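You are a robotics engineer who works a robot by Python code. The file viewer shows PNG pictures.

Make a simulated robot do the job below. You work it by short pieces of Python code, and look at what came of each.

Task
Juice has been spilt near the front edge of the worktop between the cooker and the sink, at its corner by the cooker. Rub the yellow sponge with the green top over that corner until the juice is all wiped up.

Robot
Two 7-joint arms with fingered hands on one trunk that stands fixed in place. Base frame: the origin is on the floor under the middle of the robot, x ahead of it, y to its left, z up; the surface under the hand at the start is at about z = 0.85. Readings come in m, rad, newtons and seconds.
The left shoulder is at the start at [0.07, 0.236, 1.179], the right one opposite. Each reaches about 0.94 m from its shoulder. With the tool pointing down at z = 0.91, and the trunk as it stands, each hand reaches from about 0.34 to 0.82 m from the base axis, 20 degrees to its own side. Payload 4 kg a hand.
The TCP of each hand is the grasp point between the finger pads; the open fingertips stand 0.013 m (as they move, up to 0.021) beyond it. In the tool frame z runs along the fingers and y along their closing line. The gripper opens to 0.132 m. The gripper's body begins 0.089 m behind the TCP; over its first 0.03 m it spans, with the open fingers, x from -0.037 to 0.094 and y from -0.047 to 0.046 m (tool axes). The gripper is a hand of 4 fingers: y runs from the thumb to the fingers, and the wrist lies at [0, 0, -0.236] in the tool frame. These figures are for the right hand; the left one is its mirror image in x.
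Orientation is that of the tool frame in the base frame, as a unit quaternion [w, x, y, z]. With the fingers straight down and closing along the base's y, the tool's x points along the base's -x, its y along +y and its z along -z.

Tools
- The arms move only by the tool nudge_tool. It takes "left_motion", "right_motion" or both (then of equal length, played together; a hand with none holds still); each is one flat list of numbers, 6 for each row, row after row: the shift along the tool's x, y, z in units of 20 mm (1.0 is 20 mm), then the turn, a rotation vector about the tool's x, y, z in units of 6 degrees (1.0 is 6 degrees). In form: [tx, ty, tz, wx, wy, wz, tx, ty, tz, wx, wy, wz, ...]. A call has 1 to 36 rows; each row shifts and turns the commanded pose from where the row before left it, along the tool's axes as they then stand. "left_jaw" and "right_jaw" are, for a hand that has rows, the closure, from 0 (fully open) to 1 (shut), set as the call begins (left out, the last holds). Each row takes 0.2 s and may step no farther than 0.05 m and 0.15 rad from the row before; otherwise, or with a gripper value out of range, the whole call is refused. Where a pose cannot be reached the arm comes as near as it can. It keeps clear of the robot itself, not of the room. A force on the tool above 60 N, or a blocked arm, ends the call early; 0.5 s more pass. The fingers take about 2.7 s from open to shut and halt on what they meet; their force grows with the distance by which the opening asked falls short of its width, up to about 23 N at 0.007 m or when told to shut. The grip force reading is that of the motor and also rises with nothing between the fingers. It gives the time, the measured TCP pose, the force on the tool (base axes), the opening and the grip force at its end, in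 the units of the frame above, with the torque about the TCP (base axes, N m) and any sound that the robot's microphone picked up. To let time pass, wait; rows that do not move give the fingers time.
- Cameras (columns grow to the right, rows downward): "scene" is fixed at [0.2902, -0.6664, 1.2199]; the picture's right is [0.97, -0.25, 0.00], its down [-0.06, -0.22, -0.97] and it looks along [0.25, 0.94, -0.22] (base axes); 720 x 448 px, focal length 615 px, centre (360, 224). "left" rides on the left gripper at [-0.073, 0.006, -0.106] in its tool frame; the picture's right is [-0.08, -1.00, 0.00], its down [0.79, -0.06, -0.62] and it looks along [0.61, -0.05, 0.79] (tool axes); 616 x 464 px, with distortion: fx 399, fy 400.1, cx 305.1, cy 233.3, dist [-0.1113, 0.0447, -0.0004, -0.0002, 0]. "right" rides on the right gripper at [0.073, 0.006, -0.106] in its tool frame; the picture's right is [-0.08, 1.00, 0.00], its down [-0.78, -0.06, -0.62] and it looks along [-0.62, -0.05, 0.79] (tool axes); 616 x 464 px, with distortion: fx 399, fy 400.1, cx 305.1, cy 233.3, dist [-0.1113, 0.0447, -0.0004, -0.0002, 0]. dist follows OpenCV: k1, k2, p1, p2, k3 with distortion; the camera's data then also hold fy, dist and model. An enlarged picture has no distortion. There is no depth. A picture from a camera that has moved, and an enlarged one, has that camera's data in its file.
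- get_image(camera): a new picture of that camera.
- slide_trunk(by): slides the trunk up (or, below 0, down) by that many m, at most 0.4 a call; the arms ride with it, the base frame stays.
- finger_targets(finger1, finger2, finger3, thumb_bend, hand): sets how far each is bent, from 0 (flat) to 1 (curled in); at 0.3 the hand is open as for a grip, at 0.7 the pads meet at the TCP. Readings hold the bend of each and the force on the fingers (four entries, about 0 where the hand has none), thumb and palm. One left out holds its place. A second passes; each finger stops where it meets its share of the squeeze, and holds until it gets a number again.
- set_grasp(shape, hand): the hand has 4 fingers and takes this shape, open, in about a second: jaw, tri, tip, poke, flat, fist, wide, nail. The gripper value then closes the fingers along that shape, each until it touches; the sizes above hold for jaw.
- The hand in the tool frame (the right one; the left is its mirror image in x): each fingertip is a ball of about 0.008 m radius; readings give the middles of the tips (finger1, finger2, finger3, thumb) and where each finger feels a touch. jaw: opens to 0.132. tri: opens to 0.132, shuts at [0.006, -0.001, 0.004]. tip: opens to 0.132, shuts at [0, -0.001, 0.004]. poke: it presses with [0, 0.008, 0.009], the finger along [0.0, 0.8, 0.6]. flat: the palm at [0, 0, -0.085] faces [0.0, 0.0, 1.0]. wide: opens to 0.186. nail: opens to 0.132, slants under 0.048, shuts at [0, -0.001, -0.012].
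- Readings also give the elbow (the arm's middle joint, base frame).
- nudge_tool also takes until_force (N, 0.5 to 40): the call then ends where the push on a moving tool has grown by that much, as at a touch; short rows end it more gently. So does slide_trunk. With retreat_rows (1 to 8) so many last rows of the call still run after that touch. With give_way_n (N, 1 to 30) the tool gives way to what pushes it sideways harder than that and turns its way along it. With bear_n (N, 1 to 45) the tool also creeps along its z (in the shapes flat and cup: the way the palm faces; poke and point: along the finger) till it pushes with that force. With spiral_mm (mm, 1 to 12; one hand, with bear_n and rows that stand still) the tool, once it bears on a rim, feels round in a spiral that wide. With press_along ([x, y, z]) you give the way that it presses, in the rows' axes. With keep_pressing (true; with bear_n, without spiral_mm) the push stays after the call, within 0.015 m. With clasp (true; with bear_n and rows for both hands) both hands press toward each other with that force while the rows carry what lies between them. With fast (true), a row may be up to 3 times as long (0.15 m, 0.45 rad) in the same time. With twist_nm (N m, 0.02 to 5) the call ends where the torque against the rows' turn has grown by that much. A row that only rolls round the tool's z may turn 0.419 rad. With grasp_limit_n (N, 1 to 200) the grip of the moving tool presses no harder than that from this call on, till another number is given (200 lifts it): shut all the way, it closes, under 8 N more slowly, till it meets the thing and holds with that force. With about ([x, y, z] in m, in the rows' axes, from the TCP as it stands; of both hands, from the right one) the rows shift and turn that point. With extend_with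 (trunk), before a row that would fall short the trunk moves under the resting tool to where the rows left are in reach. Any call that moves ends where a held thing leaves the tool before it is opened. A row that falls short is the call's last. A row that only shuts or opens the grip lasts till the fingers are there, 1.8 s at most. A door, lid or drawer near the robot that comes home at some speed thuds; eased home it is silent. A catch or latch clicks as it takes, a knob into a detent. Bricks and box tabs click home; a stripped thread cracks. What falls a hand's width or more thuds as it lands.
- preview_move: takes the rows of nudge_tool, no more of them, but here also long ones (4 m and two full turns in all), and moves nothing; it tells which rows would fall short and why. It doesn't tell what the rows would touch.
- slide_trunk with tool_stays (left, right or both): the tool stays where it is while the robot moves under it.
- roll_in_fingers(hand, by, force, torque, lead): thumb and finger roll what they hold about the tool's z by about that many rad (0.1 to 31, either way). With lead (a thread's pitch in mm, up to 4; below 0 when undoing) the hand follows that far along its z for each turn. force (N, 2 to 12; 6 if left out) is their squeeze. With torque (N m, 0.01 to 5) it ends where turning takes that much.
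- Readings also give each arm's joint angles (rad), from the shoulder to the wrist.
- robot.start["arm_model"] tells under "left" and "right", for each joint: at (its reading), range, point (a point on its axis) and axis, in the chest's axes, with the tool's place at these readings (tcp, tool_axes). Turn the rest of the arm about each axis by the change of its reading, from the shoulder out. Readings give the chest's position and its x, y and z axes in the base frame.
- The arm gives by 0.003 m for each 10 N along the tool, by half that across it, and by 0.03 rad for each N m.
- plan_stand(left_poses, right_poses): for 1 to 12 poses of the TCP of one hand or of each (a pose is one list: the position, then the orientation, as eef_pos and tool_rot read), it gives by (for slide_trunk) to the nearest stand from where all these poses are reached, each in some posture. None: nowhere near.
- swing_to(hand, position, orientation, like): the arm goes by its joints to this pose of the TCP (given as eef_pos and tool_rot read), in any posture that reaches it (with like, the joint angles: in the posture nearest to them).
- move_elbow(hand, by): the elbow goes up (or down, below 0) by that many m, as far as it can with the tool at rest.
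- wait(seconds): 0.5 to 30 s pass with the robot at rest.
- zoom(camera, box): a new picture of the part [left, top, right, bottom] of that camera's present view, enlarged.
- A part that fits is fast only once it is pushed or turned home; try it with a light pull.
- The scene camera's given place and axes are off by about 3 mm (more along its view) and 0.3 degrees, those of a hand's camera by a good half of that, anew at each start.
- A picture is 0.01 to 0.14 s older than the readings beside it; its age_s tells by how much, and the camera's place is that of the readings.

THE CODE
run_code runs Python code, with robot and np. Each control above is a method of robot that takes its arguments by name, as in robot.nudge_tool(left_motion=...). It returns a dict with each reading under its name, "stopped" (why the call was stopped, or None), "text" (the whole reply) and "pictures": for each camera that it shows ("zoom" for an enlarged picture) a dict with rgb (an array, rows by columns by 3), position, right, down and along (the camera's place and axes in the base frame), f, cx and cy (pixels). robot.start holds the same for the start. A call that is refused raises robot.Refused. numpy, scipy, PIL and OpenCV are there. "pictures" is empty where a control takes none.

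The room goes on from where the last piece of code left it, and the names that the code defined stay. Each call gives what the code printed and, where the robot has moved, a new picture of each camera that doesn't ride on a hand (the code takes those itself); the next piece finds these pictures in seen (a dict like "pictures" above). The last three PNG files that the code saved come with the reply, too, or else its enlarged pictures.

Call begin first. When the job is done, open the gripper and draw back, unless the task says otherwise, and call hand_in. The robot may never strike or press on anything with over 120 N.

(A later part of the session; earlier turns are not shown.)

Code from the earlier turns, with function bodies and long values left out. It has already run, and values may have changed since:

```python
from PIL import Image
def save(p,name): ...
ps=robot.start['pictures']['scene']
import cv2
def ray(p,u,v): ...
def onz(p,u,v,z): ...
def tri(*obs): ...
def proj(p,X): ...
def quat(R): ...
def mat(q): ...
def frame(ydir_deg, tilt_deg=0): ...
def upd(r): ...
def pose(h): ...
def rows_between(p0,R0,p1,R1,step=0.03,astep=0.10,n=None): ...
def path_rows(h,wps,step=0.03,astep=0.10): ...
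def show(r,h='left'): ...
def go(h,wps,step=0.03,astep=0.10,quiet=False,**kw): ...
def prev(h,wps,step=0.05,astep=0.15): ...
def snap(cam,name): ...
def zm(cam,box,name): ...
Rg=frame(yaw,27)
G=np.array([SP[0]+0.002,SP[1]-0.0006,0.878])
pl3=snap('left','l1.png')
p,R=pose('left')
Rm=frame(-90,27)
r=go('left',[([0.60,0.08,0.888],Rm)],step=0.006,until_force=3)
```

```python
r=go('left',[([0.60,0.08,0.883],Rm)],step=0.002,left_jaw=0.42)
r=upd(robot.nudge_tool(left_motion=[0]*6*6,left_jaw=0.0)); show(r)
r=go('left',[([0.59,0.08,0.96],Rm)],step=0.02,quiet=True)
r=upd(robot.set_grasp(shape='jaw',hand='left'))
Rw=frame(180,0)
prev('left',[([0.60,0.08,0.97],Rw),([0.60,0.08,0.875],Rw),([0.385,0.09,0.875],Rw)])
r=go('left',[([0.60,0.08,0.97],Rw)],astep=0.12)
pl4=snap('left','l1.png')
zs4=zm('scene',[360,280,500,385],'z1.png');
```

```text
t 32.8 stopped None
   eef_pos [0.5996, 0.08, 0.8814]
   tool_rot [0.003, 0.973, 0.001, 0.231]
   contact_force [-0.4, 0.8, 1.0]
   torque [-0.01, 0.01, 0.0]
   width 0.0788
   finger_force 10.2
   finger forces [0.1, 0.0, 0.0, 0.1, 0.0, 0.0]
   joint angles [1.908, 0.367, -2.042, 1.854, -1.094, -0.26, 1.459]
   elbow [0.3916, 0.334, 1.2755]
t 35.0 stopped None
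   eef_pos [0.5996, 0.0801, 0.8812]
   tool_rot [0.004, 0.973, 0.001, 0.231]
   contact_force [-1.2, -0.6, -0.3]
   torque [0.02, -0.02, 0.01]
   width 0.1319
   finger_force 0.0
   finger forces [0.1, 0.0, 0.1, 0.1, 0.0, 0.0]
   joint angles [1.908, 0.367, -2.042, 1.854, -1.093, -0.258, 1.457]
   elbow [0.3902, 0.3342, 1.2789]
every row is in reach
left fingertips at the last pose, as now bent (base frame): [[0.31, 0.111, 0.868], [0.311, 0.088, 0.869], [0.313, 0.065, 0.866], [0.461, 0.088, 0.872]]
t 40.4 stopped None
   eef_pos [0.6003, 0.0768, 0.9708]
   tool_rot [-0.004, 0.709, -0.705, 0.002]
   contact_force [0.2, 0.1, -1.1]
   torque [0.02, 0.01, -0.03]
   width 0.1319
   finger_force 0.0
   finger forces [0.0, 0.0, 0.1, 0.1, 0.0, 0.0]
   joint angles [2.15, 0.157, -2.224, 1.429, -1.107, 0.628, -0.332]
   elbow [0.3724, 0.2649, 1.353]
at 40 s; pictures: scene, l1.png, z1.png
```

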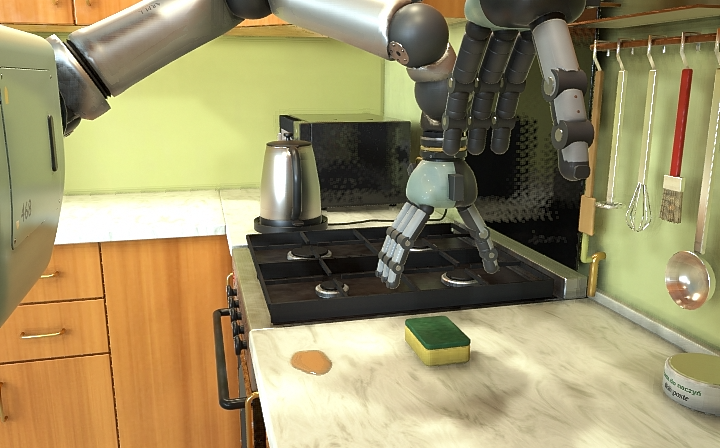

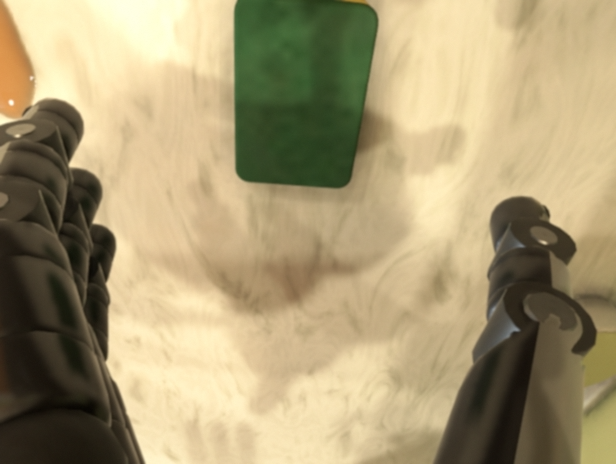

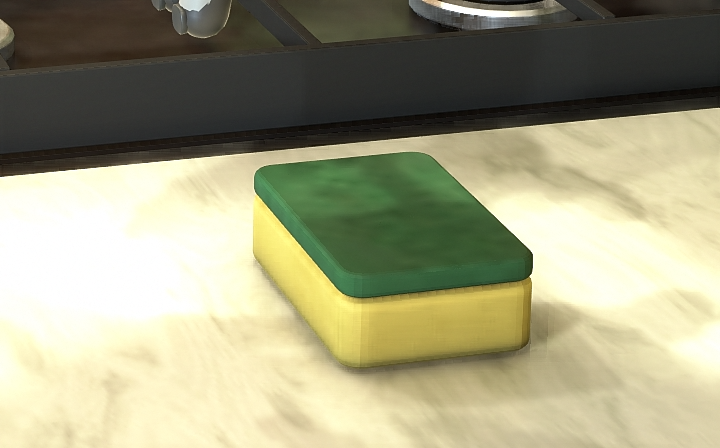

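```python
P=np.array([onz(pl4,u,v,.883) for u,v in [(235,-3),(380,4),(351,189),(236,181)]]); print(P,P.mean(0))
P2=np.array([onz(zs4,u,v,.883) for u,v in [(247,169),(424,151),(540,255),(345,276)]]); print(P2,P2.mean(0))
c=P.mean(0); d=(P[0]+P[1]-P[2]-P[3]); ang=np.degrees(np.arctan2(d[1],d[0])); print(ang)
Rw2=frame(ang+90,0)
r=go('left',[([c[0],c[1],0.92],Rw2)],step=0.02,left_jaw=0.2)
r=go('left',[([c[0],c[1],0.875],Rw2)],step=0.008,until_force=4)
zm('scene',[360,280,500,385],'z0.png')
r=upd(robot.nudge_tool(left_motion=[0]*6*8,left_jaw=0.64,grasp_limit_n=12)); show(r); print(r['left_fingertips'])
snap('left','l1.png')
zm('scene',[360,280,500,385],'z1.png');
```

```text
[[0.5653 0.1273 0.883 ]
 [0.6284 0.1298 0.883 ]
 [0.6295 0.0348 0.883 ]
 [0.5645 0.035  0.883 ]] [0.5969 0.0817 0.883 ]
[[0.5657 0.1325 0.883 ]
 [0.6306 0.1327 0.883 ]
 [0.6318 0.0406 0.883 ]
 [0.5668 0.0412 0.883 ]] [0.5987 0.0867 0.883 ]
90.12774600519985
t 41.5 stopped None
   eef_pos [0.597, 0.0822, 0.9188]
   tool_rot [-0.001, -0.706, 0.708, 0.002]
   contact_force [0.5, 0.6, 0.1]
   torque [-0.01, 0.0, -0.04]
   width 0.1124
   finger_force 5.5
   finger forces [0.0, 0.1, 0.0, 0.0, 0.0, 0.0]
   joint angles [2.059, 0.176, -2.234, 1.449, -1.058, 0.543, -0.321]
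   elbow [0.3861, 0.2693, 1.3265]
t 43.7 stopped None
   eef_pos [0.5962, 0.0812, 0.8748]
   tool_rot [0.0, 0.71, -0.705, 0.001]
   contact_force [-0.1, 0.3, 0.8]
   torque [-0.02, 0.01, 0.04]
   width 0.1048
   finger_force 0.0
   finger forces [0.0, 0.1, 0.0, 0.0, 0.1, 0.0]
   joint angles [1.965, 0.185, -2.217, 1.445, -1.045, 0.447, -0.309]
   elbow [0.3947, 0.274, 1.2959]
t 46.8 stopped None
   eef_pos [0.5943, 0.0815, 0.8762]
   tool_rot [0.0, 0.71, -0.705, 0.001]
   contact_force [-0.1, 0.4, 0.1]
   torque [-0.04, 0.01, -0.03]
   width 0.046
   finger_force 0.3
   finger forces [0.1, 0.0, 0.0, 0.0, 0.1, 0.0]
   joint angles [1.967, 0.185, -2.217, 1.445, -1.045, 0.447, -0.309]
   elbow [0.3972, 0.2748, 1.2977]
[[-0.0237, 0.0281, 0.0058], [0.0, 0.0268, 0.0062], [0.0229, 0.0276, 0.0056], [-0.0005, -0.0386, 0.0042]]
at 47 s; pictures: scene, z0.png, l1.png, z1.png
```

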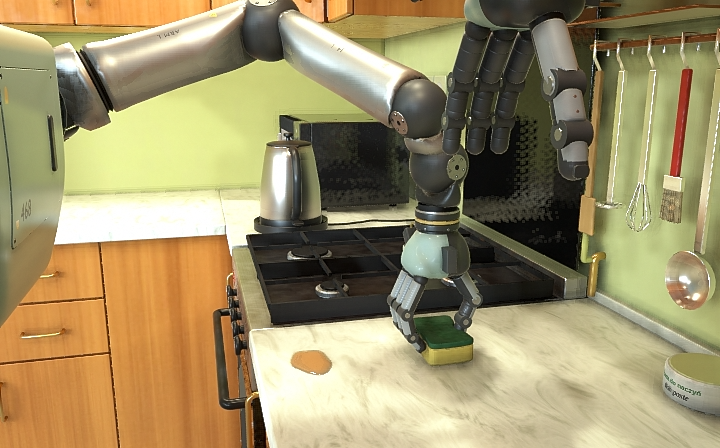

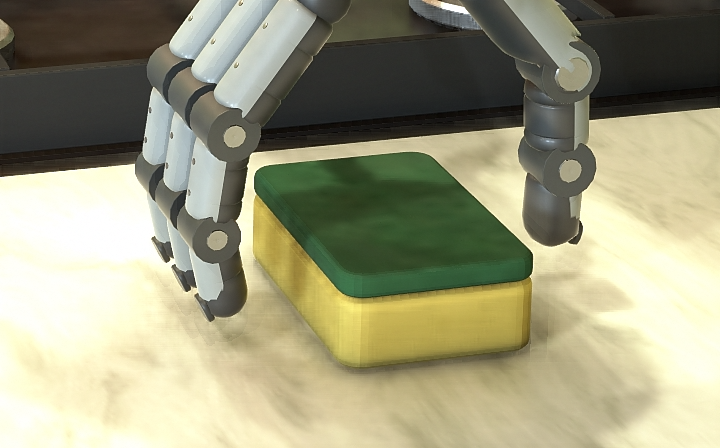

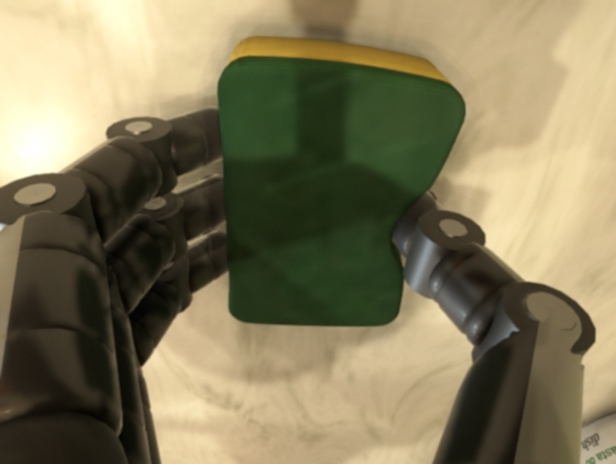

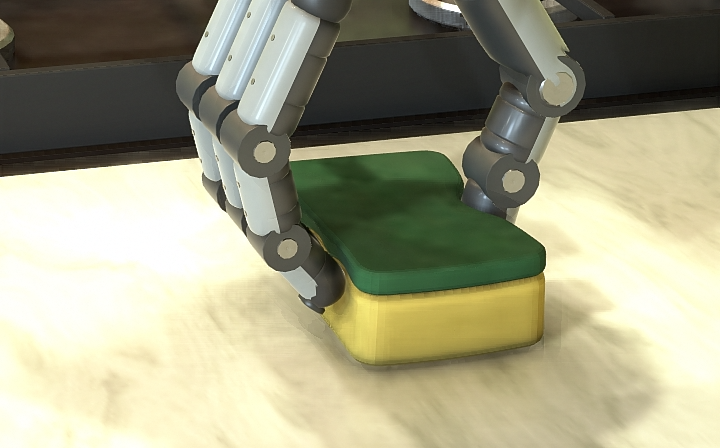

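```python
r=upd(robot.nudge_tool(left_motion=[0]*6*4,left_jaw=0.72)); show(r); print(r['left_fingertips'])
p,R=pose('left')
r=upd(robot.wait(seconds=0.6)); print(r['left_eef_pos'],r.get('left_mean force'),r['left_contact_force'])
for i in range(4):
    r=upd(robot.nudge_tool(left_motion=[0,0,0.1,0,0,0]+[0]*6*4))
    print(r['left_eef_pos'],r.get('left_mean force'),r['left_finger forces'],r['left_finger_force'],r['left_width'])
    if r['left_mean force'][2]>6: break
snap('left','l1.png')
zm('scene',[360,280,500,385],'z1.png');
```

```text
t 48.3 stopped None
   eef_pos [0.5942, 0.0815, 0.8763]
   tool_rot [0.0, 0.71, -0.705, 0.001]
   contact_force [0.0, 0.2, 1.7]
   torque [-0.01, -0.02, 0.0]
   width 0.0363
   finger_force 1.9
   finger forces [0.0, 0.1, 0.0, 0.0, 0.0, 0.0]
   joint angles [1.967, 0.185, -2.217, 1.445, -1.045, 0.447, -0.311]
   elbow [0.3972, 0.2748, 1.2977]
[[-0.0233, 0.0235, 0.0057], [-0.0003, 0.0233, 0.0059], [0.0231, 0.0232, 0.0062], [0.0003, -0.0312, 0.0038]]
[0.5943, 0.0816, 0.8762] [-0.69, 0.02, 1.23] [0.3, 0.6, 0.2]
[0.5956, 0.081, 0.874] [-0.6, 0.14, 1.92] [0.1, 0.0, 0.0, 0.1, 0.0, 0.0] 6.0 0.0371
[0.5963, 0.0814, 0.8736] [-0.42, -0.04, 2.52] [0.0, 0.0, 0.1, 0.1, 0.0, 0.1] 2.0 0.0376
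[0.5964, 0.0811, 0.8722] [-1.06, 0.18, 3.83] [0.0, 0.0, 0.1, 0.0, 0.0, 0.0] 7.2 0.0391
[0.5965, 0.0808, 0.8707] [-0.99, -0.41, 5.56] [0.0, 0.1, 0.0, 0.0, 0.1, 0.0] 3.4 0.0381
at 55 s; pictures: scene, l1.png, z1.png
```

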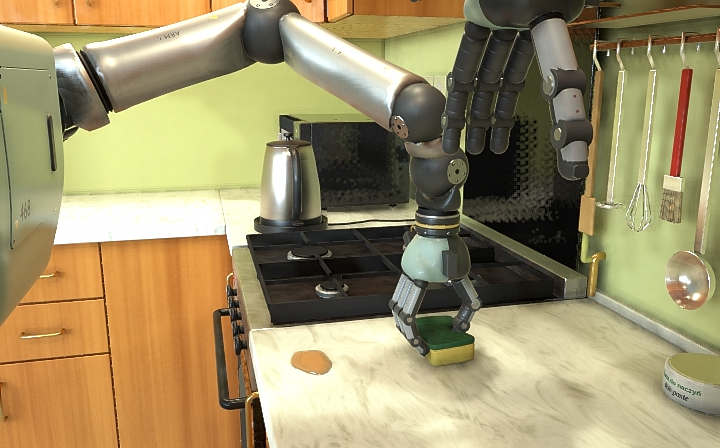

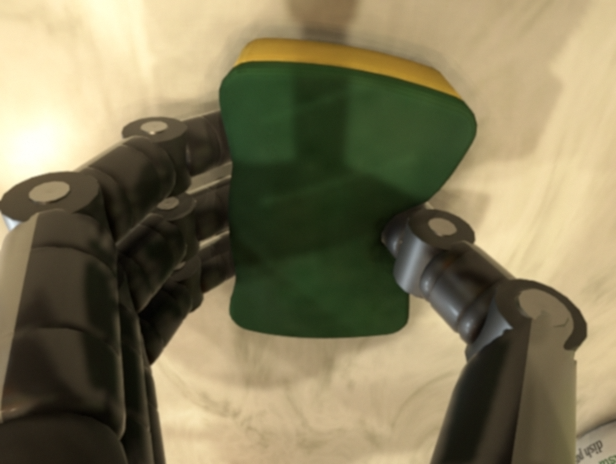

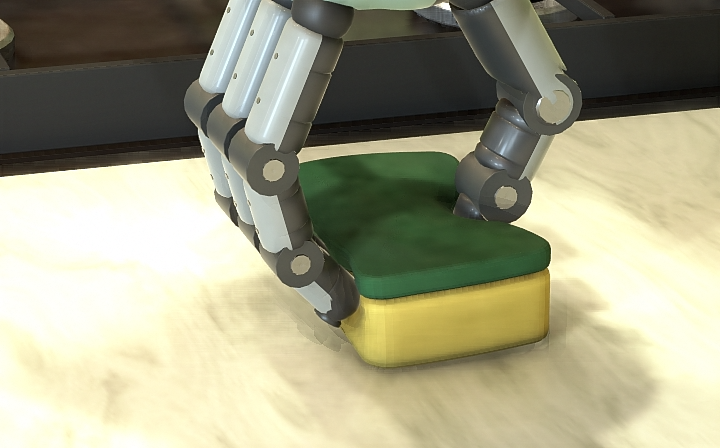

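```python
Rw=frame(180,0)
p,R=pose('left')
prev('left',[([p[0],p[1],0.91],Rw),([0.378,0.092,0.91],Rw),([0.378,0.092,0.87],Rw),([0.49,0.092,0.87],Rw)])
r=go('left',[([p[0],p[1],0.91],Rw)],step=0.01,quiet=True)
r=go('left',[([0.378,0.092,0.905],Rw)],step=0.02)
snap('left','l1.png')
zm('scene',[220,290,400,410],'z1.png');
```

```text
every row is in reach
left fingertips at the last pose, as now bent (base frame): [[0.466, 0.116, 0.863], [0.466, 0.093, 0.862], [0.466, 0.07, 0.863], [0.522, 0.093, 0.864]]
t 58.8 stopped None
   eef_pos [0.3786, 0.0905, 0.9079]
   tool_rot [-0.001, -0.706, 0.708, 0.0]
   contact_force [0.0, 0.1, 0.3]
   torque [0.0, 0.03, -0.02]
   width 0.0381
   finger_force 2.9
   finger forces [0.0, 0.0, 0.0, 0.0, 0.1, 0.0]
   joint angles [2.107, 0.426, -2.005, 2.286, -1.107, 0.241, 0.237]
   elbow [0.3606, 0.3543, 1.3349]
at 59 s; pictures: scene, l1.png, z1.png
```

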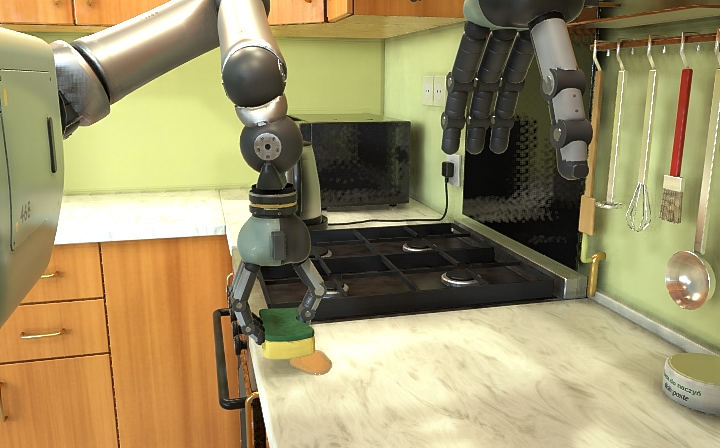

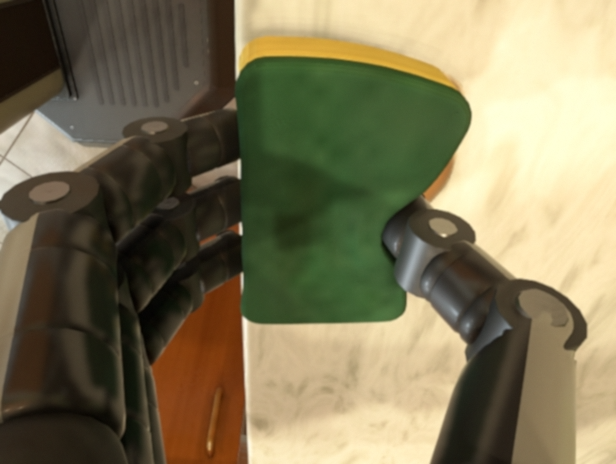

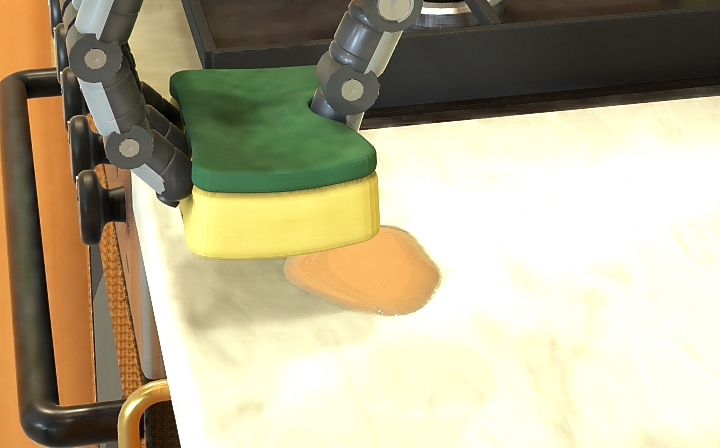

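```python
r=go('left',[([0.378,0.092,0.874],Rw)],step=0.006,until_force=5)
p,R=pose('left')
r=go('left',[([0.48,0.092,p[2]],Rw)],step=0.007,bear_n=4)
print(r['text'][:400])
zm('scene',[240,290,420,410],'z0.png')
p,R=pose('left')
r=go('left',[([p[0],p[1],0.91],Rw),([0.52,0.11,0.93],Rw)],step=0.012)
snap('left','l1.png')
zm('scene',[240,290,420,410],'z1.png');
```

```text
t 60.5 stopped None
   eef_pos [0.3785, 0.092, 0.8734]
   tool_rot [0.001, 0.708, -0.706, -0.001]
   contact_force [-0.8, -0.3, 3.5]
   torque [0.0, 0.0, 0.02]
   width 0.0379
   finger_force 2.9
   finger forces [0.0, 0.1, 0.0, 0.0, 0.0, 0.0]
   joint angles [2.044, 0.407, -2.063, 2.279, -1.073, 0.147, 0.234]
   elbow [0.3711, 0.3492, 1.3174]
t 63.9 stopped None
   eef_pos [0.4801, 0.0925, 0.8728]
   tool_rot [0.001, 0.708, -0.706, -0.002]
   contact_force [-1.3, 0.2, 4.0]
   torque [0.01, 0.01, 0.0]
   width 0.0379
   finger_force 3.5
   finger forces [0.0, 0.0, 0.1, 0.0, 0.0, 0.1]
   joint angles [2.002, 0.37, -2.108, 1.927, -1.087, 0.251, -0.058]
   elbow [0.3804, 0.3361, 1.3033]
time_s: 63.9
left_eef_pos: [0.4801, 0.0925, 0.8728]
left_tool_rot: [0.001, 0.708, -0.706, -0.002]
left_contact_force: [-1.3, 0.2, 4.0]
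left_torque: [0.01, 0.01, 0.0]
left_width: 0.0379
left_finger_force: 3.5
left_shape: jaw
left_bend: [0.61, 0.61, 0.61, 0.56]
left_finger forces: [0.0, 0.0, 0.1, 0.0, 0.0, 0.1]
left_fingertips: [[-0.0228, 0.0231, 0.0049], [-0.0004, 0.0225, 0.0045], [0.0235, 0.0225, 
t 65.8 stopped None
   eef_pos [0.5189, 0.1116, 0.9266]
   tool_rot [0.0, 0.707, -0.707, 0.002]
   contact_force [0.3, 0.4, 0.0]
   torque [-0.02, 0.02, 0.0]
   width 0.0379
   finger_force 3.9
   finger forces [0.0, 0.0, 0.1, 0.1, 0.0, 0.0]
   joint angles [2.091, 0.396, -2.089, 1.819, -1.157, 0.382, -0.19]
   elbow [0.3644, 0.3408, 1.3295]
at 66 s; pictures: scene, z0.png, l1.png, z1.png
```

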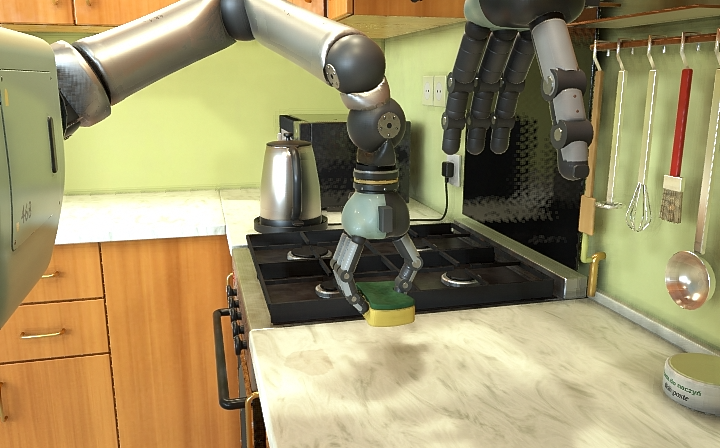

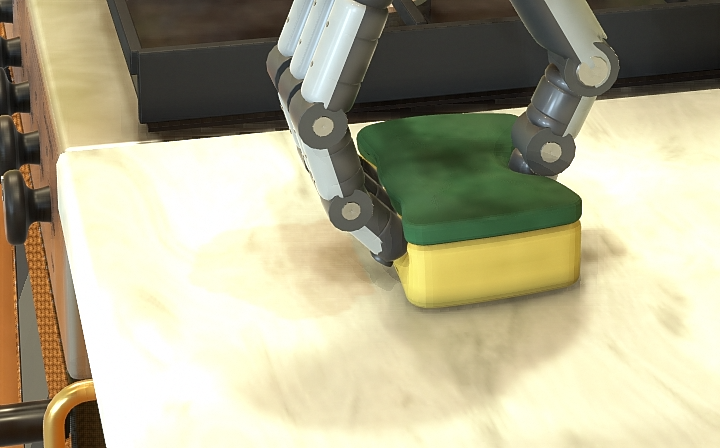

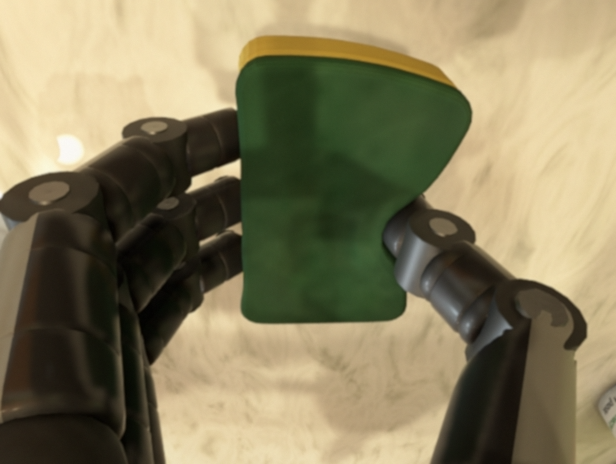

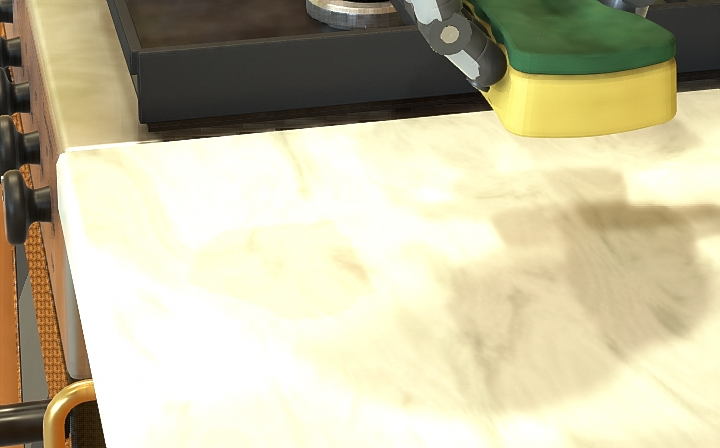

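```python
def rub(pts,f=4.5,step=0.012):
    r=go('left',[([pts[0][0],pts[0][1],0.90],Rw)],step=0.02,quiet=True)
    r=go('left',[([pts[0][0],pts[0][1],0.874],Rw)],step=0.006,until_force=5,quiet=True)
    for i in range(1,len(pts),3):
        p,R=pose('left')
        r=go('left',[([x,y,p[2]],Rw) for x,y in pts[i:i+3]],step=step,bear_n=f,quiet=True)
        print(r['time_s'],r['stopped'],r['left_eef_pos'],r['left_contact_force'],r['left_width'],r['left_finger forces'])
        if r['stopped'] or r['left_eef_pos'][2]<0.867: break
    p,R=pose('left')
    return go('left',[([p[0],p[1],0.91],Rw)],step=0.012,quiet=True)
rub([(0.378,0.092),(0.475,0.092),(0.378,0.092),(0.475,0.108),(0.378,0.108),(0.475,0.108),(0.378,0.076),(0.475,0.076),(0.378,0.076),(0.48,0.092)])
r=go('left',[([0.60,0.12,0.96],Rw)],step=0.02)
snap('left','l1.png')
zm('scene',[240,290,420,410],'z1.png');
```

```text
75.0 None [0.4749, 0.1073, 0.8707] [-1.7, -0.4, 3.7] 0.0381 [0.0, 0.1, 0.0, 0.0, 0.1, 0.1]
80.8 None [0.3796, 0.0766, 0.8697] [2.9, 1.2, 4.5] 0.0381 [0.0, 0.0, 0.0, 0.1, 0.0, 0.1]
86.5 None [0.4766, 0.0913, 0.8711] [-2.9, 0.0, 4.8] 0.0372 [0.0, 0.0, 0.0, 0.1, 0.1, 0.1]
t 89.7 stopped None
   eef_pos [0.6005, 0.1214, 0.9605]
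   tool_rot [0.003, 0.709, -0.705, 0.002]
   contact_force [0.0, -1.3, -0.9]
   torque [0.01, -0.01, 0.0]
   width 0.0374
   finger_force 4.9
   finger forces [0.0, 0.1, 0.0, 0.1, 0.1, 0.0]
   joint angles [2.075, 0.293, -2.119, 1.438, -1.243, 0.527, -0.468]
   elbow [0.3732, 0.3095, 1.3258]
at 90 s; pictures: scene, l1.png, z1.png
```

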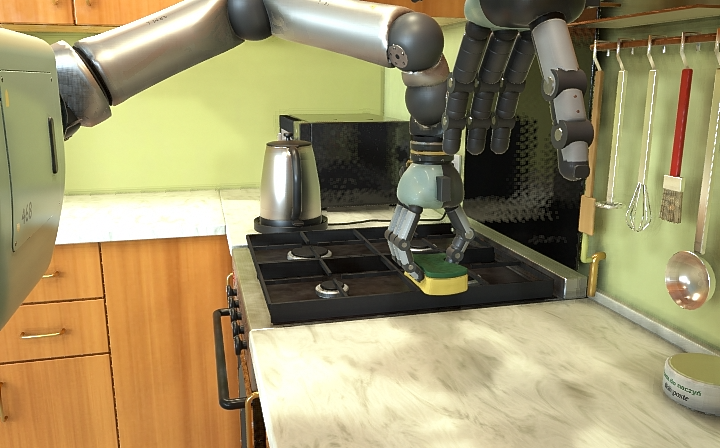

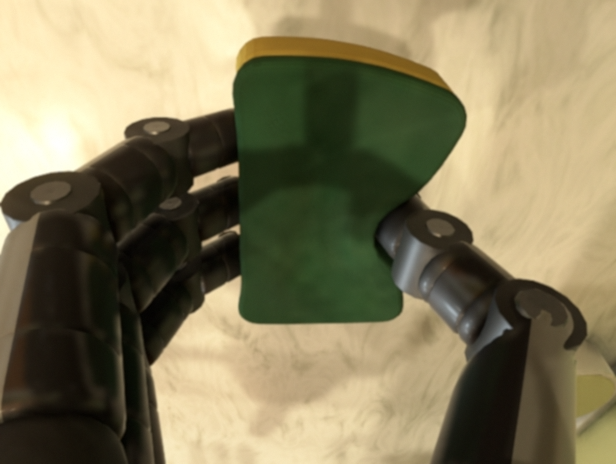

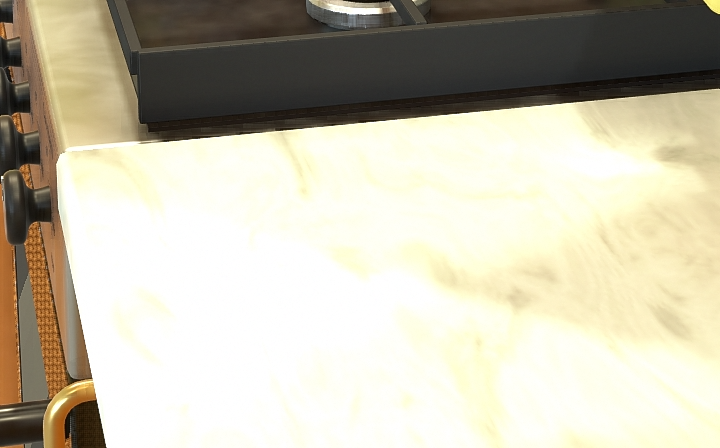

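```python
prev('right',[([0.45,-0.14,1.08],frame(180,0)),([0.42,-0.05,1.0],frame(180,0))])
r=go('right',[([0.45,-0.14,1.08],frame(180,0)),([0.42,-0.05,1.0],frame(180,0))],astep=0.13)
pr5=snap('right','r1.png')
print(proj(pr5,[0.42,0.092,0.851]))
def rect(p,x0=0.33,x1=0.56,y0=-0.02,y1=0.24,res=0.0004):
    xs=np.arange(x0,x1,res); ys=np.arange(y1,y0,-res)
    X,Y=np.meshgrid(xs,ys); P=np.stack([X,Y,np.full_like(X,0.851)],-1)-p['position']
    x=P@p['right']/(P@p['along']); y=P@p['down']/(P@p['along'])
    if 'dist' in p:
        k1,k2=p['dist'][:2]; r2=x*x+y*y; s=1+k1*r2+k2*r2*r2; x=x*s;y=y*s
    return cv2.remap(np.asarray(p['rgb']).astype(np.uint8),(p['cx']+p['f']*x).astype(np.float32),(p['cy']+p.get('fy',p['f'])*y).astype(np.float32),cv2.INTER_CUBIC)
a=rect(ps); b=rect(seen['scene']); c_=rect(pr5)
Image.fromarray(np.hstack([a,b,c_])).save('cmp.png')
zm('right',[190,110,430,290],'z1.png');
```

```text
every row is in reach
right fingertips at the last pose, as now bent (base frame): [[0.346, -0.072, 0.994], [0.346, -0.049, 0.995], [0.346, -0.026, 0.995], [0.495, -0.049, 0.996]]
t 93.9 stopped None
   eef_pos [0.4196, -0.048, 0.999]
   tool_rot [0.0, -0.706, 0.708, -0.001]
   contact_force [-0.8, 0.4, -0.2]
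   torque [0.0, 0.0, 0.01]
   width 0.1317
   finger_force 0.2
   finger forces [0.0, 0.0, 0.0, 0.0, 0.0, 0.1]
   joint angles [2.375, 0.295, -2.044, 2.091, -1.005, 0.559, 0.206]
   elbow [0.3158, -0.308, 1.4136]
[319.4042 243.7372]
at 94 s; pictures: scene, r1.png, cmp.png, z1.png
```

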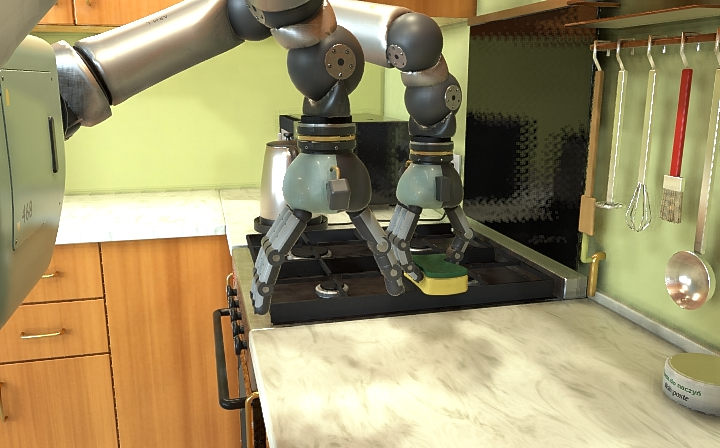

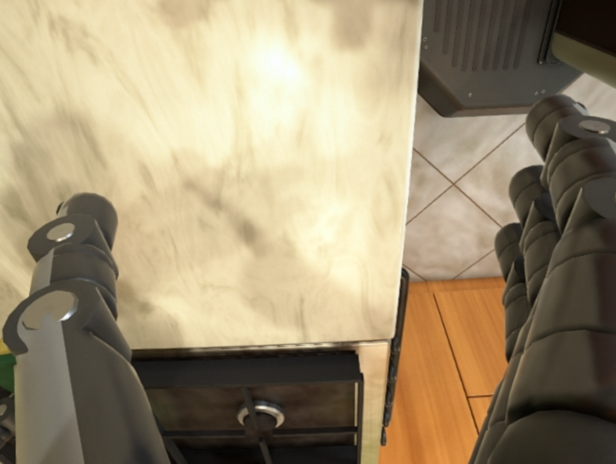

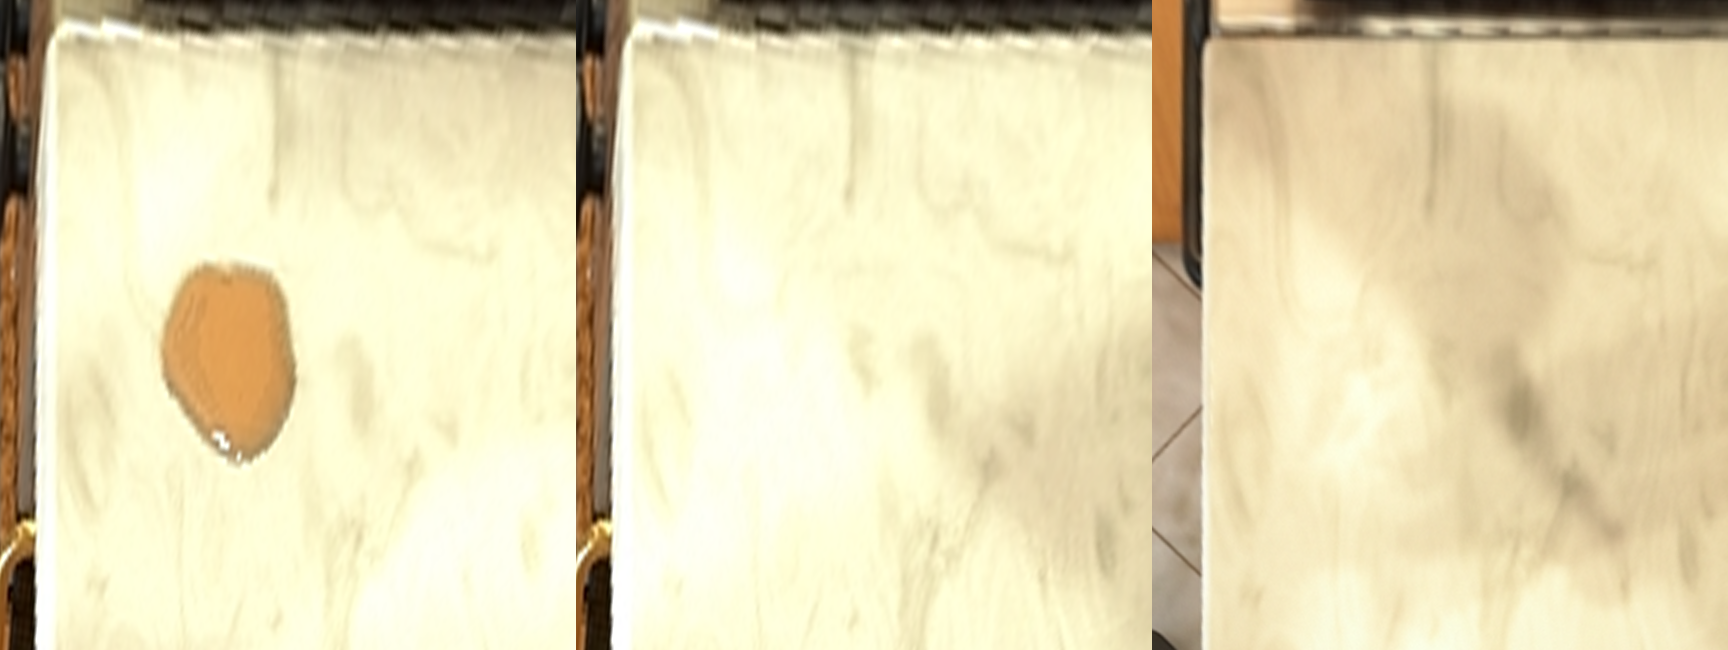

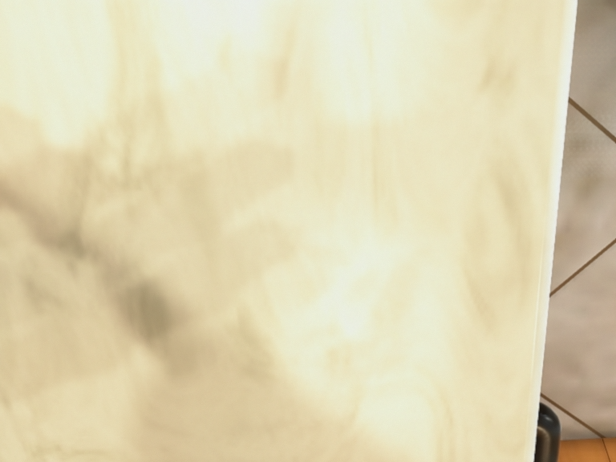

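```python
r=go('right',[([0.48,-0.25,1.15],frame(180,0))],quiet=True)
rub([(0.38,0.092),(0.475,0.092),(0.38,0.06),(0.475,0.06),(0.38,0.125),(0.475,0.125),(0.44,0.14),(0.44,0.05),(0.417,0.05),(0.417,0.14),(0.395,0.14),(0.395,0.05),(0.38,0.092),(0.475,0.092),(0.38,0.092),(0.51,0.092)])
r=go('left',[([0.60,0.08,0.91],Rw)],step=0.02)
zm('scene',[240,290,480,440],'z1.png');
```

```text
105.9 None [0.4734, 0.0584, 0.8715] [-2.1, 0.6, 4.9] 0.038 [0.0, 0.0, 0.0, 0.0, 0.0, 0.0]
110.7 None [0.4444, 0.1425, 0.8712] [1.8, -1.4, 4.0] 0.038 [0.0, 0.0, 0.0, 0.1, 0.0, 0.0]
114.8 None [0.4147, 0.1382, 0.8713] [0.2, -2.2, 4.1] 0.038 [0.0, 0.1, 0.0, 0.0, 0.0, 0.1]
118.0 None [0.3793, 0.0927, 0.871] [0.3, -2.1, 5.2] 0.038 [0.1, 0.1, 0.0, 0.0, 0.0, 0.1]
123.9 None [0.5094, 0.0924, 0.8701] [-2.6, 0.1, 3.5] 0.038 [0.0, 0.1, 0.1, 0.0, 0.0, 0.0]
t 126.6 stopped None
   eef_pos [0.5985, 0.0794, 0.909]
   tool_rot [0.002, -0.706, 0.708, 0.002]
   contact_force [0.2, -0.3, -0.3]
   torque [0.01, -0.01, 0.0]
   width 0.038
   finger_force 3.4
   finger forces [0.0, 0.1, 0.0, 0.1, 0.1, 0.0]
   joint angles [1.948, 0.209, -2.072, 1.393, -1.227, 0.429, -0.408]
   elbow [0.396, 0.2797, 1.291]
at 127 s; pictures: scene, z1.png
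```

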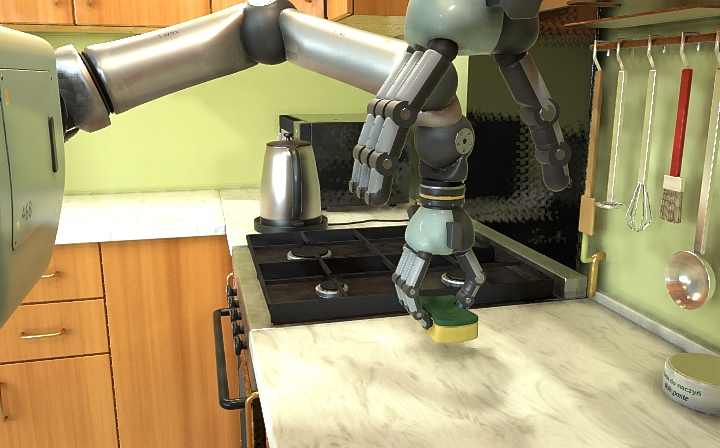

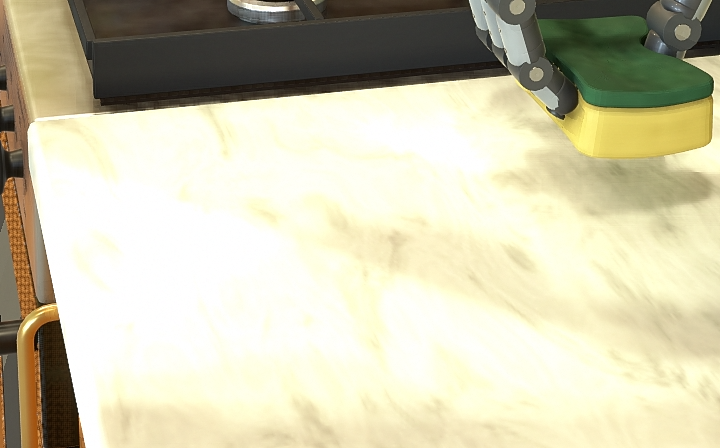

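```python
r=go('left',[([0.60,0.08,0.877],Rw)],step=0.006,until_force=3)
r=upd(robot.nudge_tool(left_motion=[0]*6*9,left_jaw=0.15)); show(r)
r=go('left',[([0.60,0.08,0.96],Rw)],step=0.02,quiet=True,left_jaw=0.0)
r=go('left',[([0.555,0.08,0.965],Rm)],astep=0.12)
r=upd(robot.set_grasp(shape='tri',hand='left'))
pl6=snap('left','l1.png')
zs6=zm('scene',[360,280,500,385],'z1.png');
```

```text
t 128.2 stopped None
   eef_pos [0.5991, 0.0809, 0.8773]
   tool_rot [0.0, 0.71, -0.704, 0.0]
   contact_force [-0.3, -0.1, 0.6]
   torque [0.0, 0.01, 0.0]
   width 0.038
   finger_force 3.3
   finger forces [0.0, 0.1, 0.0, 0.0, 0.1, 0.0]
   joint angles [1.888, 0.213, -2.084, 1.379, -1.189, 0.386, -0.401]
   elbow [0.4024, 0.2832, 1.2727]
t 131.2 stopped None
   eef_pos [0.5991, 0.0809, 0.8773]
   tool_rot [0.0, 0.71, -0.704, 0.0]
   contact_force [-1.2, 0.6, -0.4]
   torque [0.0, -0.01, 0.02]
   width 0.1115
   finger_force 0.1
   finger forces [0.0, 0.0, 0.1, 0.1, 0.0, 0.0]
   joint angles [1.888, 0.213, -2.082, 1.379, -1.189, 0.386, -0.401]
   elbow [0.4024, 0.2832, 1.2727]
t 135.8 stopped None
   eef_pos [0.5551, 0.0803, 0.9652]
   tool_rot [-0.001, 0.972, -0.002, 0.234]
   contact_force [-0.1, 0.5, -0.3]
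   torque [0.01, 0.03, -0.02]
   width 0.1317
   finger_force 0.1
   finger forces [0.0, 0.1, 0.0, 0.0, 0.0, 0.0]
   joint angles [2.066, 0.41, -1.927, 2.037, -1.248, -0.141, 1.597]
   elbow [0.3652, 0.3502, 1.329]
at 137 s; pictures: scene, l1.png, z1.png
```

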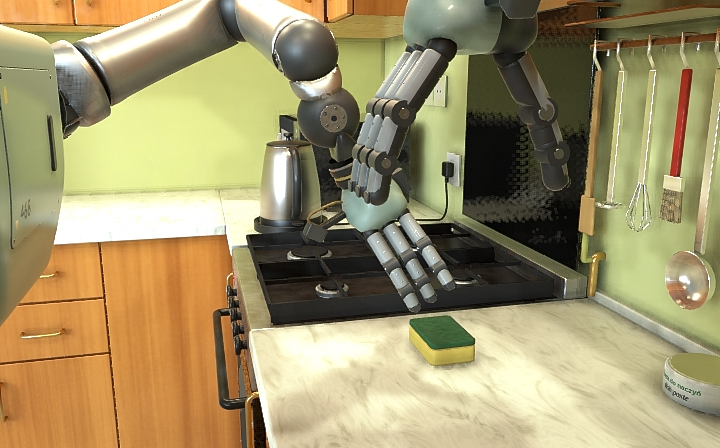

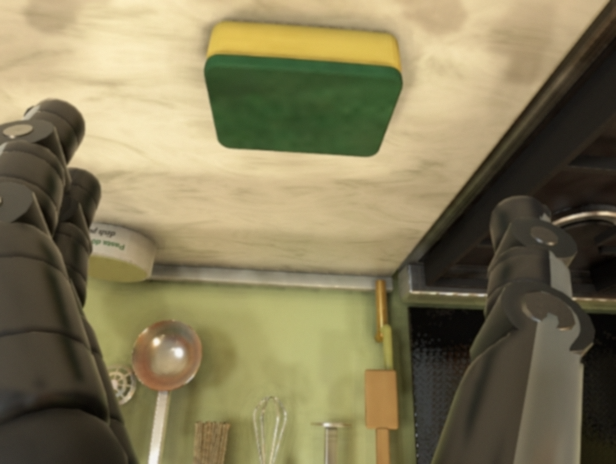

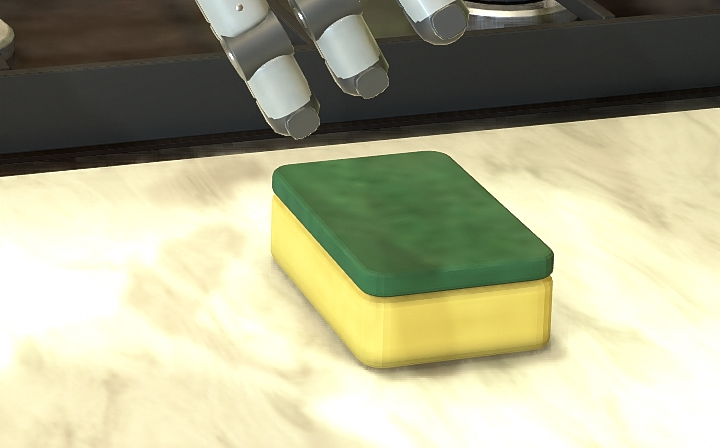

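```python
P=np.array([onz(pl6,u,v,.883) for u,v in [(202,60),(405,72),(378,157),(220,147)]]); print(P,P.mean(0))
c=P.mean(0); d=(P[0]+P[3]-P[1]-P[2]); ang=np.degrees(np.arctan2(d[1],d[0])); print(ang)
Rm2=frame(ang,27)
G2=np.array([c[0]+0.002,c[1],0.8765])
r=go('left',[(G2-0.04*Rm2[:,2],Rm2)],step=0.02,quiet=True)
r=go('left',[(G2,Rm2)],step=0.008,until_force=4)
r=upd(robot.nudge_tool(left_motion=[0]*6*8,left_jaw=0.47,grasp_limit_n=10)); show(r)
r=go('left',[(G2+[0,0,0.025],Rm2)],step=0.008)
snap('left','l1.png')
zm('scene',[360,260,520,385],'z1.png');
```

```text
[[0.5714 0.0317 0.883 ]
 [0.5696 0.1246 0.883 ]
 [0.636  0.127  0.883 ]
 [0.6365 0.032  0.883 ]] [0.6034 0.0788 0.883 ]
-89.290585428193
t 139.8 stopped None
   eef_pos [0.6059, 0.0771, 0.8775]
   tool_rot [-0.001, 0.972, 0.007, 0.233]
   contact_force [0.1, 0.0, -0.3]
   torque [0.01, 0.0, 0.0]
   width 0.1321
   finger_force 0.1
   finger forces [0.0, 0.0, 0.0, 0.0, 0.0, 0.0]
   joint angles [1.881, 0.349, -2.032, 1.82, -1.107, -0.274, 1.457]
   elbow [0.3945, 0.3253, 1.2673]
t 142.7 stopped None
   eef_pos [0.6055, 0.0762, 0.8778]
   tool_rot [-0.001, 0.972, 0.007, 0.233]
   contact_force [0.1, 0.1, 1.5]
   torque [0.02, 0.0, 0.03]
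   width 0.0677
   finger_force 0.5
   finger forces [0.1, 0.1, 0.0, 0.0, 0.0, 0.1]
   joint angles [1.883, 0.349, -2.032, 1.822, -1.107, -0.274, 1.457]
   elbow [0.3942, 0.3291, 1.2704]
t 143.7 stopped None
   eef_pos [0.6051, 0.0813, 0.9009]
   tool_rot [-0.001, 0.972, 0.007, 0.233]
   contact_force [-0.6, -0.3, 0.2]
   torque [-0.04, -0.02, 0.0]
   width 0.0689
   finger_force 0.4
   finger forces [0.0, 0.0, 0.1, 0.1, 0.1, 0.0]
   joint angles [1.927, 0.365, -2.018, 1.84, -1.127, -0.234, 1.461]
   elbow [0.3851, 0.3352, 1.2832]
at 144 s; pictures: scene, l1.png, z1.png
```

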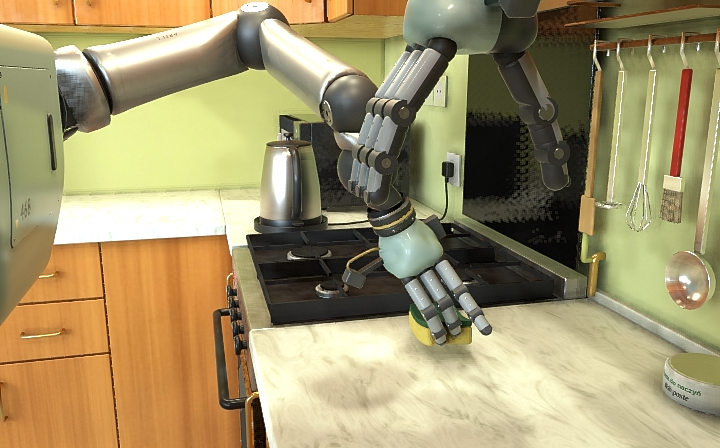

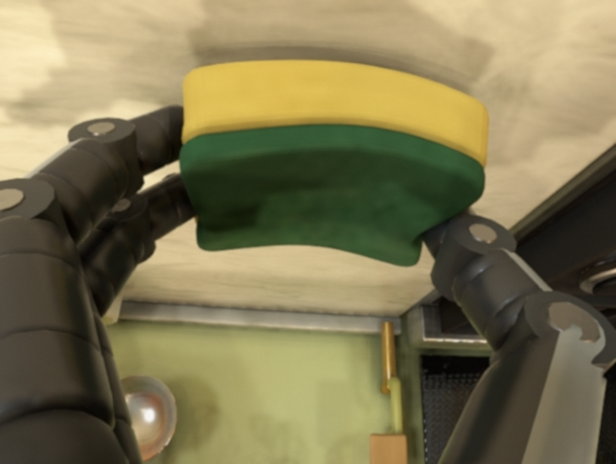

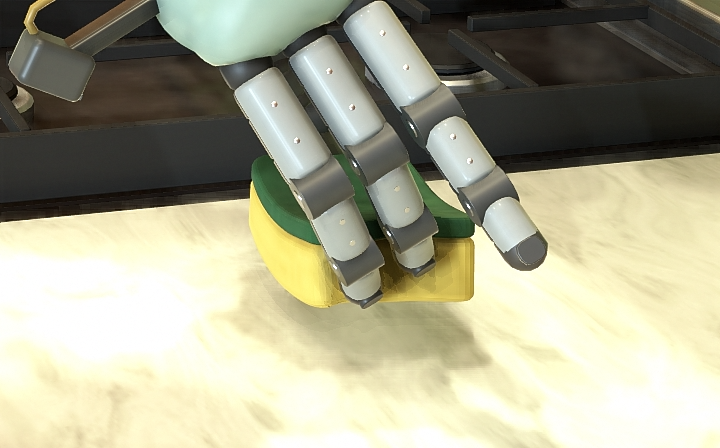

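```python
prev('left',[([0.72,0.075,0.905],Rg),([G[0],G[1],0.90],Rg),([G[0],G[1],0.88],Rg)])
r=go('left',[([0.72,0.075,0.905],Rg),([G[0],G[1],0.90],Rg)],step=0.015,astep=0.05)
r=go('left',[([G[0],G[1],0.88],Rg)],step=0.005,until_force=3)
r=upd(robot.nudge_tool(left_motion=[0]*6*8,left_jaw=0.0)); show(r)
r=go('left',[(G-0.06*Rg[:,2],Rg),([0.70,0.11,1.02],Rg)],step=0.02)
pl7=snap('left','l1.png')
zm('scene',[520,285,640,360],'z1.png');
```

```text
every row is in reach
left fingertips at the last pose, as now bent (base frame): [[0.79, 0.038, 0.866], [0.81, 0.031, 0.876], [0.805, -0.03, 0.9], [0.835, 0.116, 0.879]]
t 147.2 stopped None
   eef_pos [0.8184, 0.0669, 0.9008]
   tool_rot [0.037, 0.96, -0.147, 0.234]
   contact_force [0.7, -0.5, 0.7]
   torque [0.02, -0.01, 0.01]
   width 0.0689
   finger_force 0.5
   finger forces [0.1, 0.1, 0.0, 0.0, 0.1, 0.2]
   joint angles [1.756, 0.052, -2.162, 0.763, -0.829, 0.298, 0.62]
   elbow [0.4161, 0.2288, 1.2221]
t 149.3 stopped None
   eef_pos [0.8193, 0.0727, 0.8806]
   tool_rot [0.036, 0.961, -0.147, 0.23]
   contact_force [0.0, -0.7, 0.9]
   torque [-0.01, -0.03, 0.0]
   width 0.069
   finger_force 0.3
   finger forces [0.0, 0.0, 0.1, 0.1, 0.0, 0.0]
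   joint angles [1.721, 0.047, -2.171, 0.733, -0.813, 0.298, 0.607]
   elbow [0.4186, 0.2232, 1.2108]
t 152.0 stopped None
   eef_pos [0.8193, 0.0728, 0.8805]
   tool_rot [0.036, 0.961, -0.147, 0.229]
   contact_force [0.2, 0.0, 0.7]
   torque [0.0, 0.03, -0.01]
   width 0.1319
   finger_force 0.0
   finger forces [0.0, 0.0, 0.0, 0.1, 0.0, 0.0]
   joint angles [1.721, 0.047, -2.171, 0.733, -0.813, 0.298, 0.607]
   elbow [0.4186, 0.2232, 1.2108]
t 154.6 stopped None
   eef_pos [0.6987, 0.1093, 1.0193]
   tool_rot [0.035, 0.961, -0.147, 0.231]
   contact_force [0.3, -0.3, 0.2]
   torque [-0.01, 0.02, -0.01]
   width 0.1319
   finger_force 0.1
   finger forces [0.1, 0.1, 0.0, 0.0, 0.0, 0.0]
   joint angles [2.089, 0.433, -2.019, 1.518, -1.03, 0.14, 0.831]
   elbow [0.3584, 0.3576, 1.3286]
at 155 s; pictures: scene, l1.png, z1.png
```

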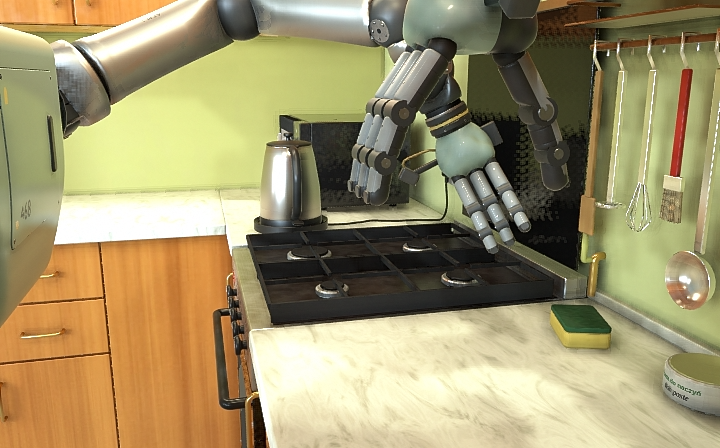

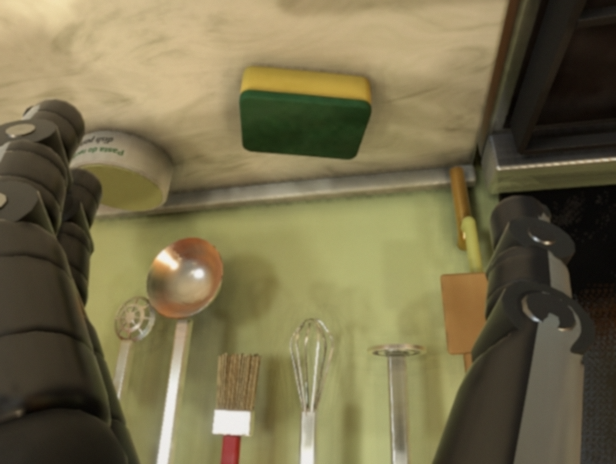

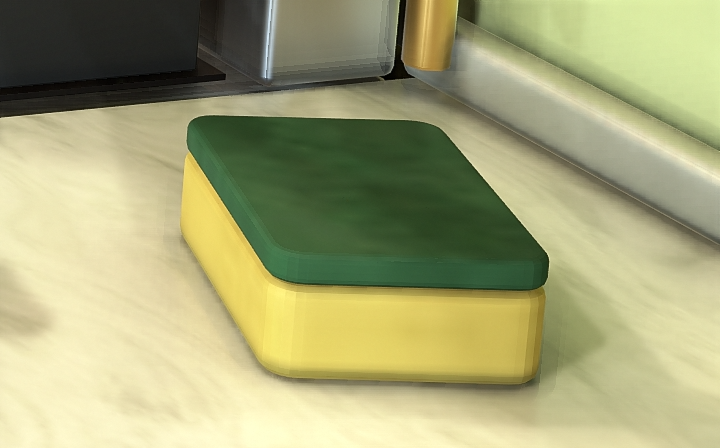

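```python
r=upd(robot.set_grasp(shape='jaw',hand='left'))
r=go('left',[([0.58,0.2,1.06],frame(-140,10)),([0.45,0.23,1.04],Rw)],astep=0.12)
pl8=snap('left','l1.png')
r=go('left',[([0.52,0.28,1.14],Rw)])
ps2=robot.get_image(camera='scene')['pictures']['scene']
Image.fromarray(np.hstack([rect(ps,x1=0.70,res=0.0007),rect(ps2,x1=0.70,res=0.0007),rect(pl8,x1=0.70,res=0.0007)])).save('cmp.png')
```

```text
t 159.1 stopped None
   eef_pos [0.4508, 0.2279, 1.0401]
   tool_rot [-0.002, 0.708, -0.706, -0.003]
   contact_force [0.0, -0.1, 0.2]
   torque [-0.02, 0.02, -0.02]
   width 0.1319
   finger_force 0.0
   finger forces [0.0, 0.0, 0.0, 0.0, 0.0, 0.1]
   joint angles [2.473, 0.721, -2.164, 2.086, -1.311, 0.583, -0.326]
   elbow [0.2558, 0.4445, 1.3849]
t 160.6 stopped None
   eef_pos [0.5196, 0.2823, 1.1409]
   tool_rot [0.0, 0.709, -0.705, 0.002]
   contact_force [-0.7, 0.4, -0.1]
   torque [-0.02, -0.02, 0.0]
   width 0.1319
   finger_force 0.2
   finger forces [0.1, 0.0, 0.1, 0.1, 0.1, 0.0]
   joint angles [2.655, 0.538, -2.433, 1.653, -1.372, 0.85, -0.768]
   elbow [0.2359, 0.3965, 1.4417]
at 161 s; pictures: scene, l1.png, cmp.png
```

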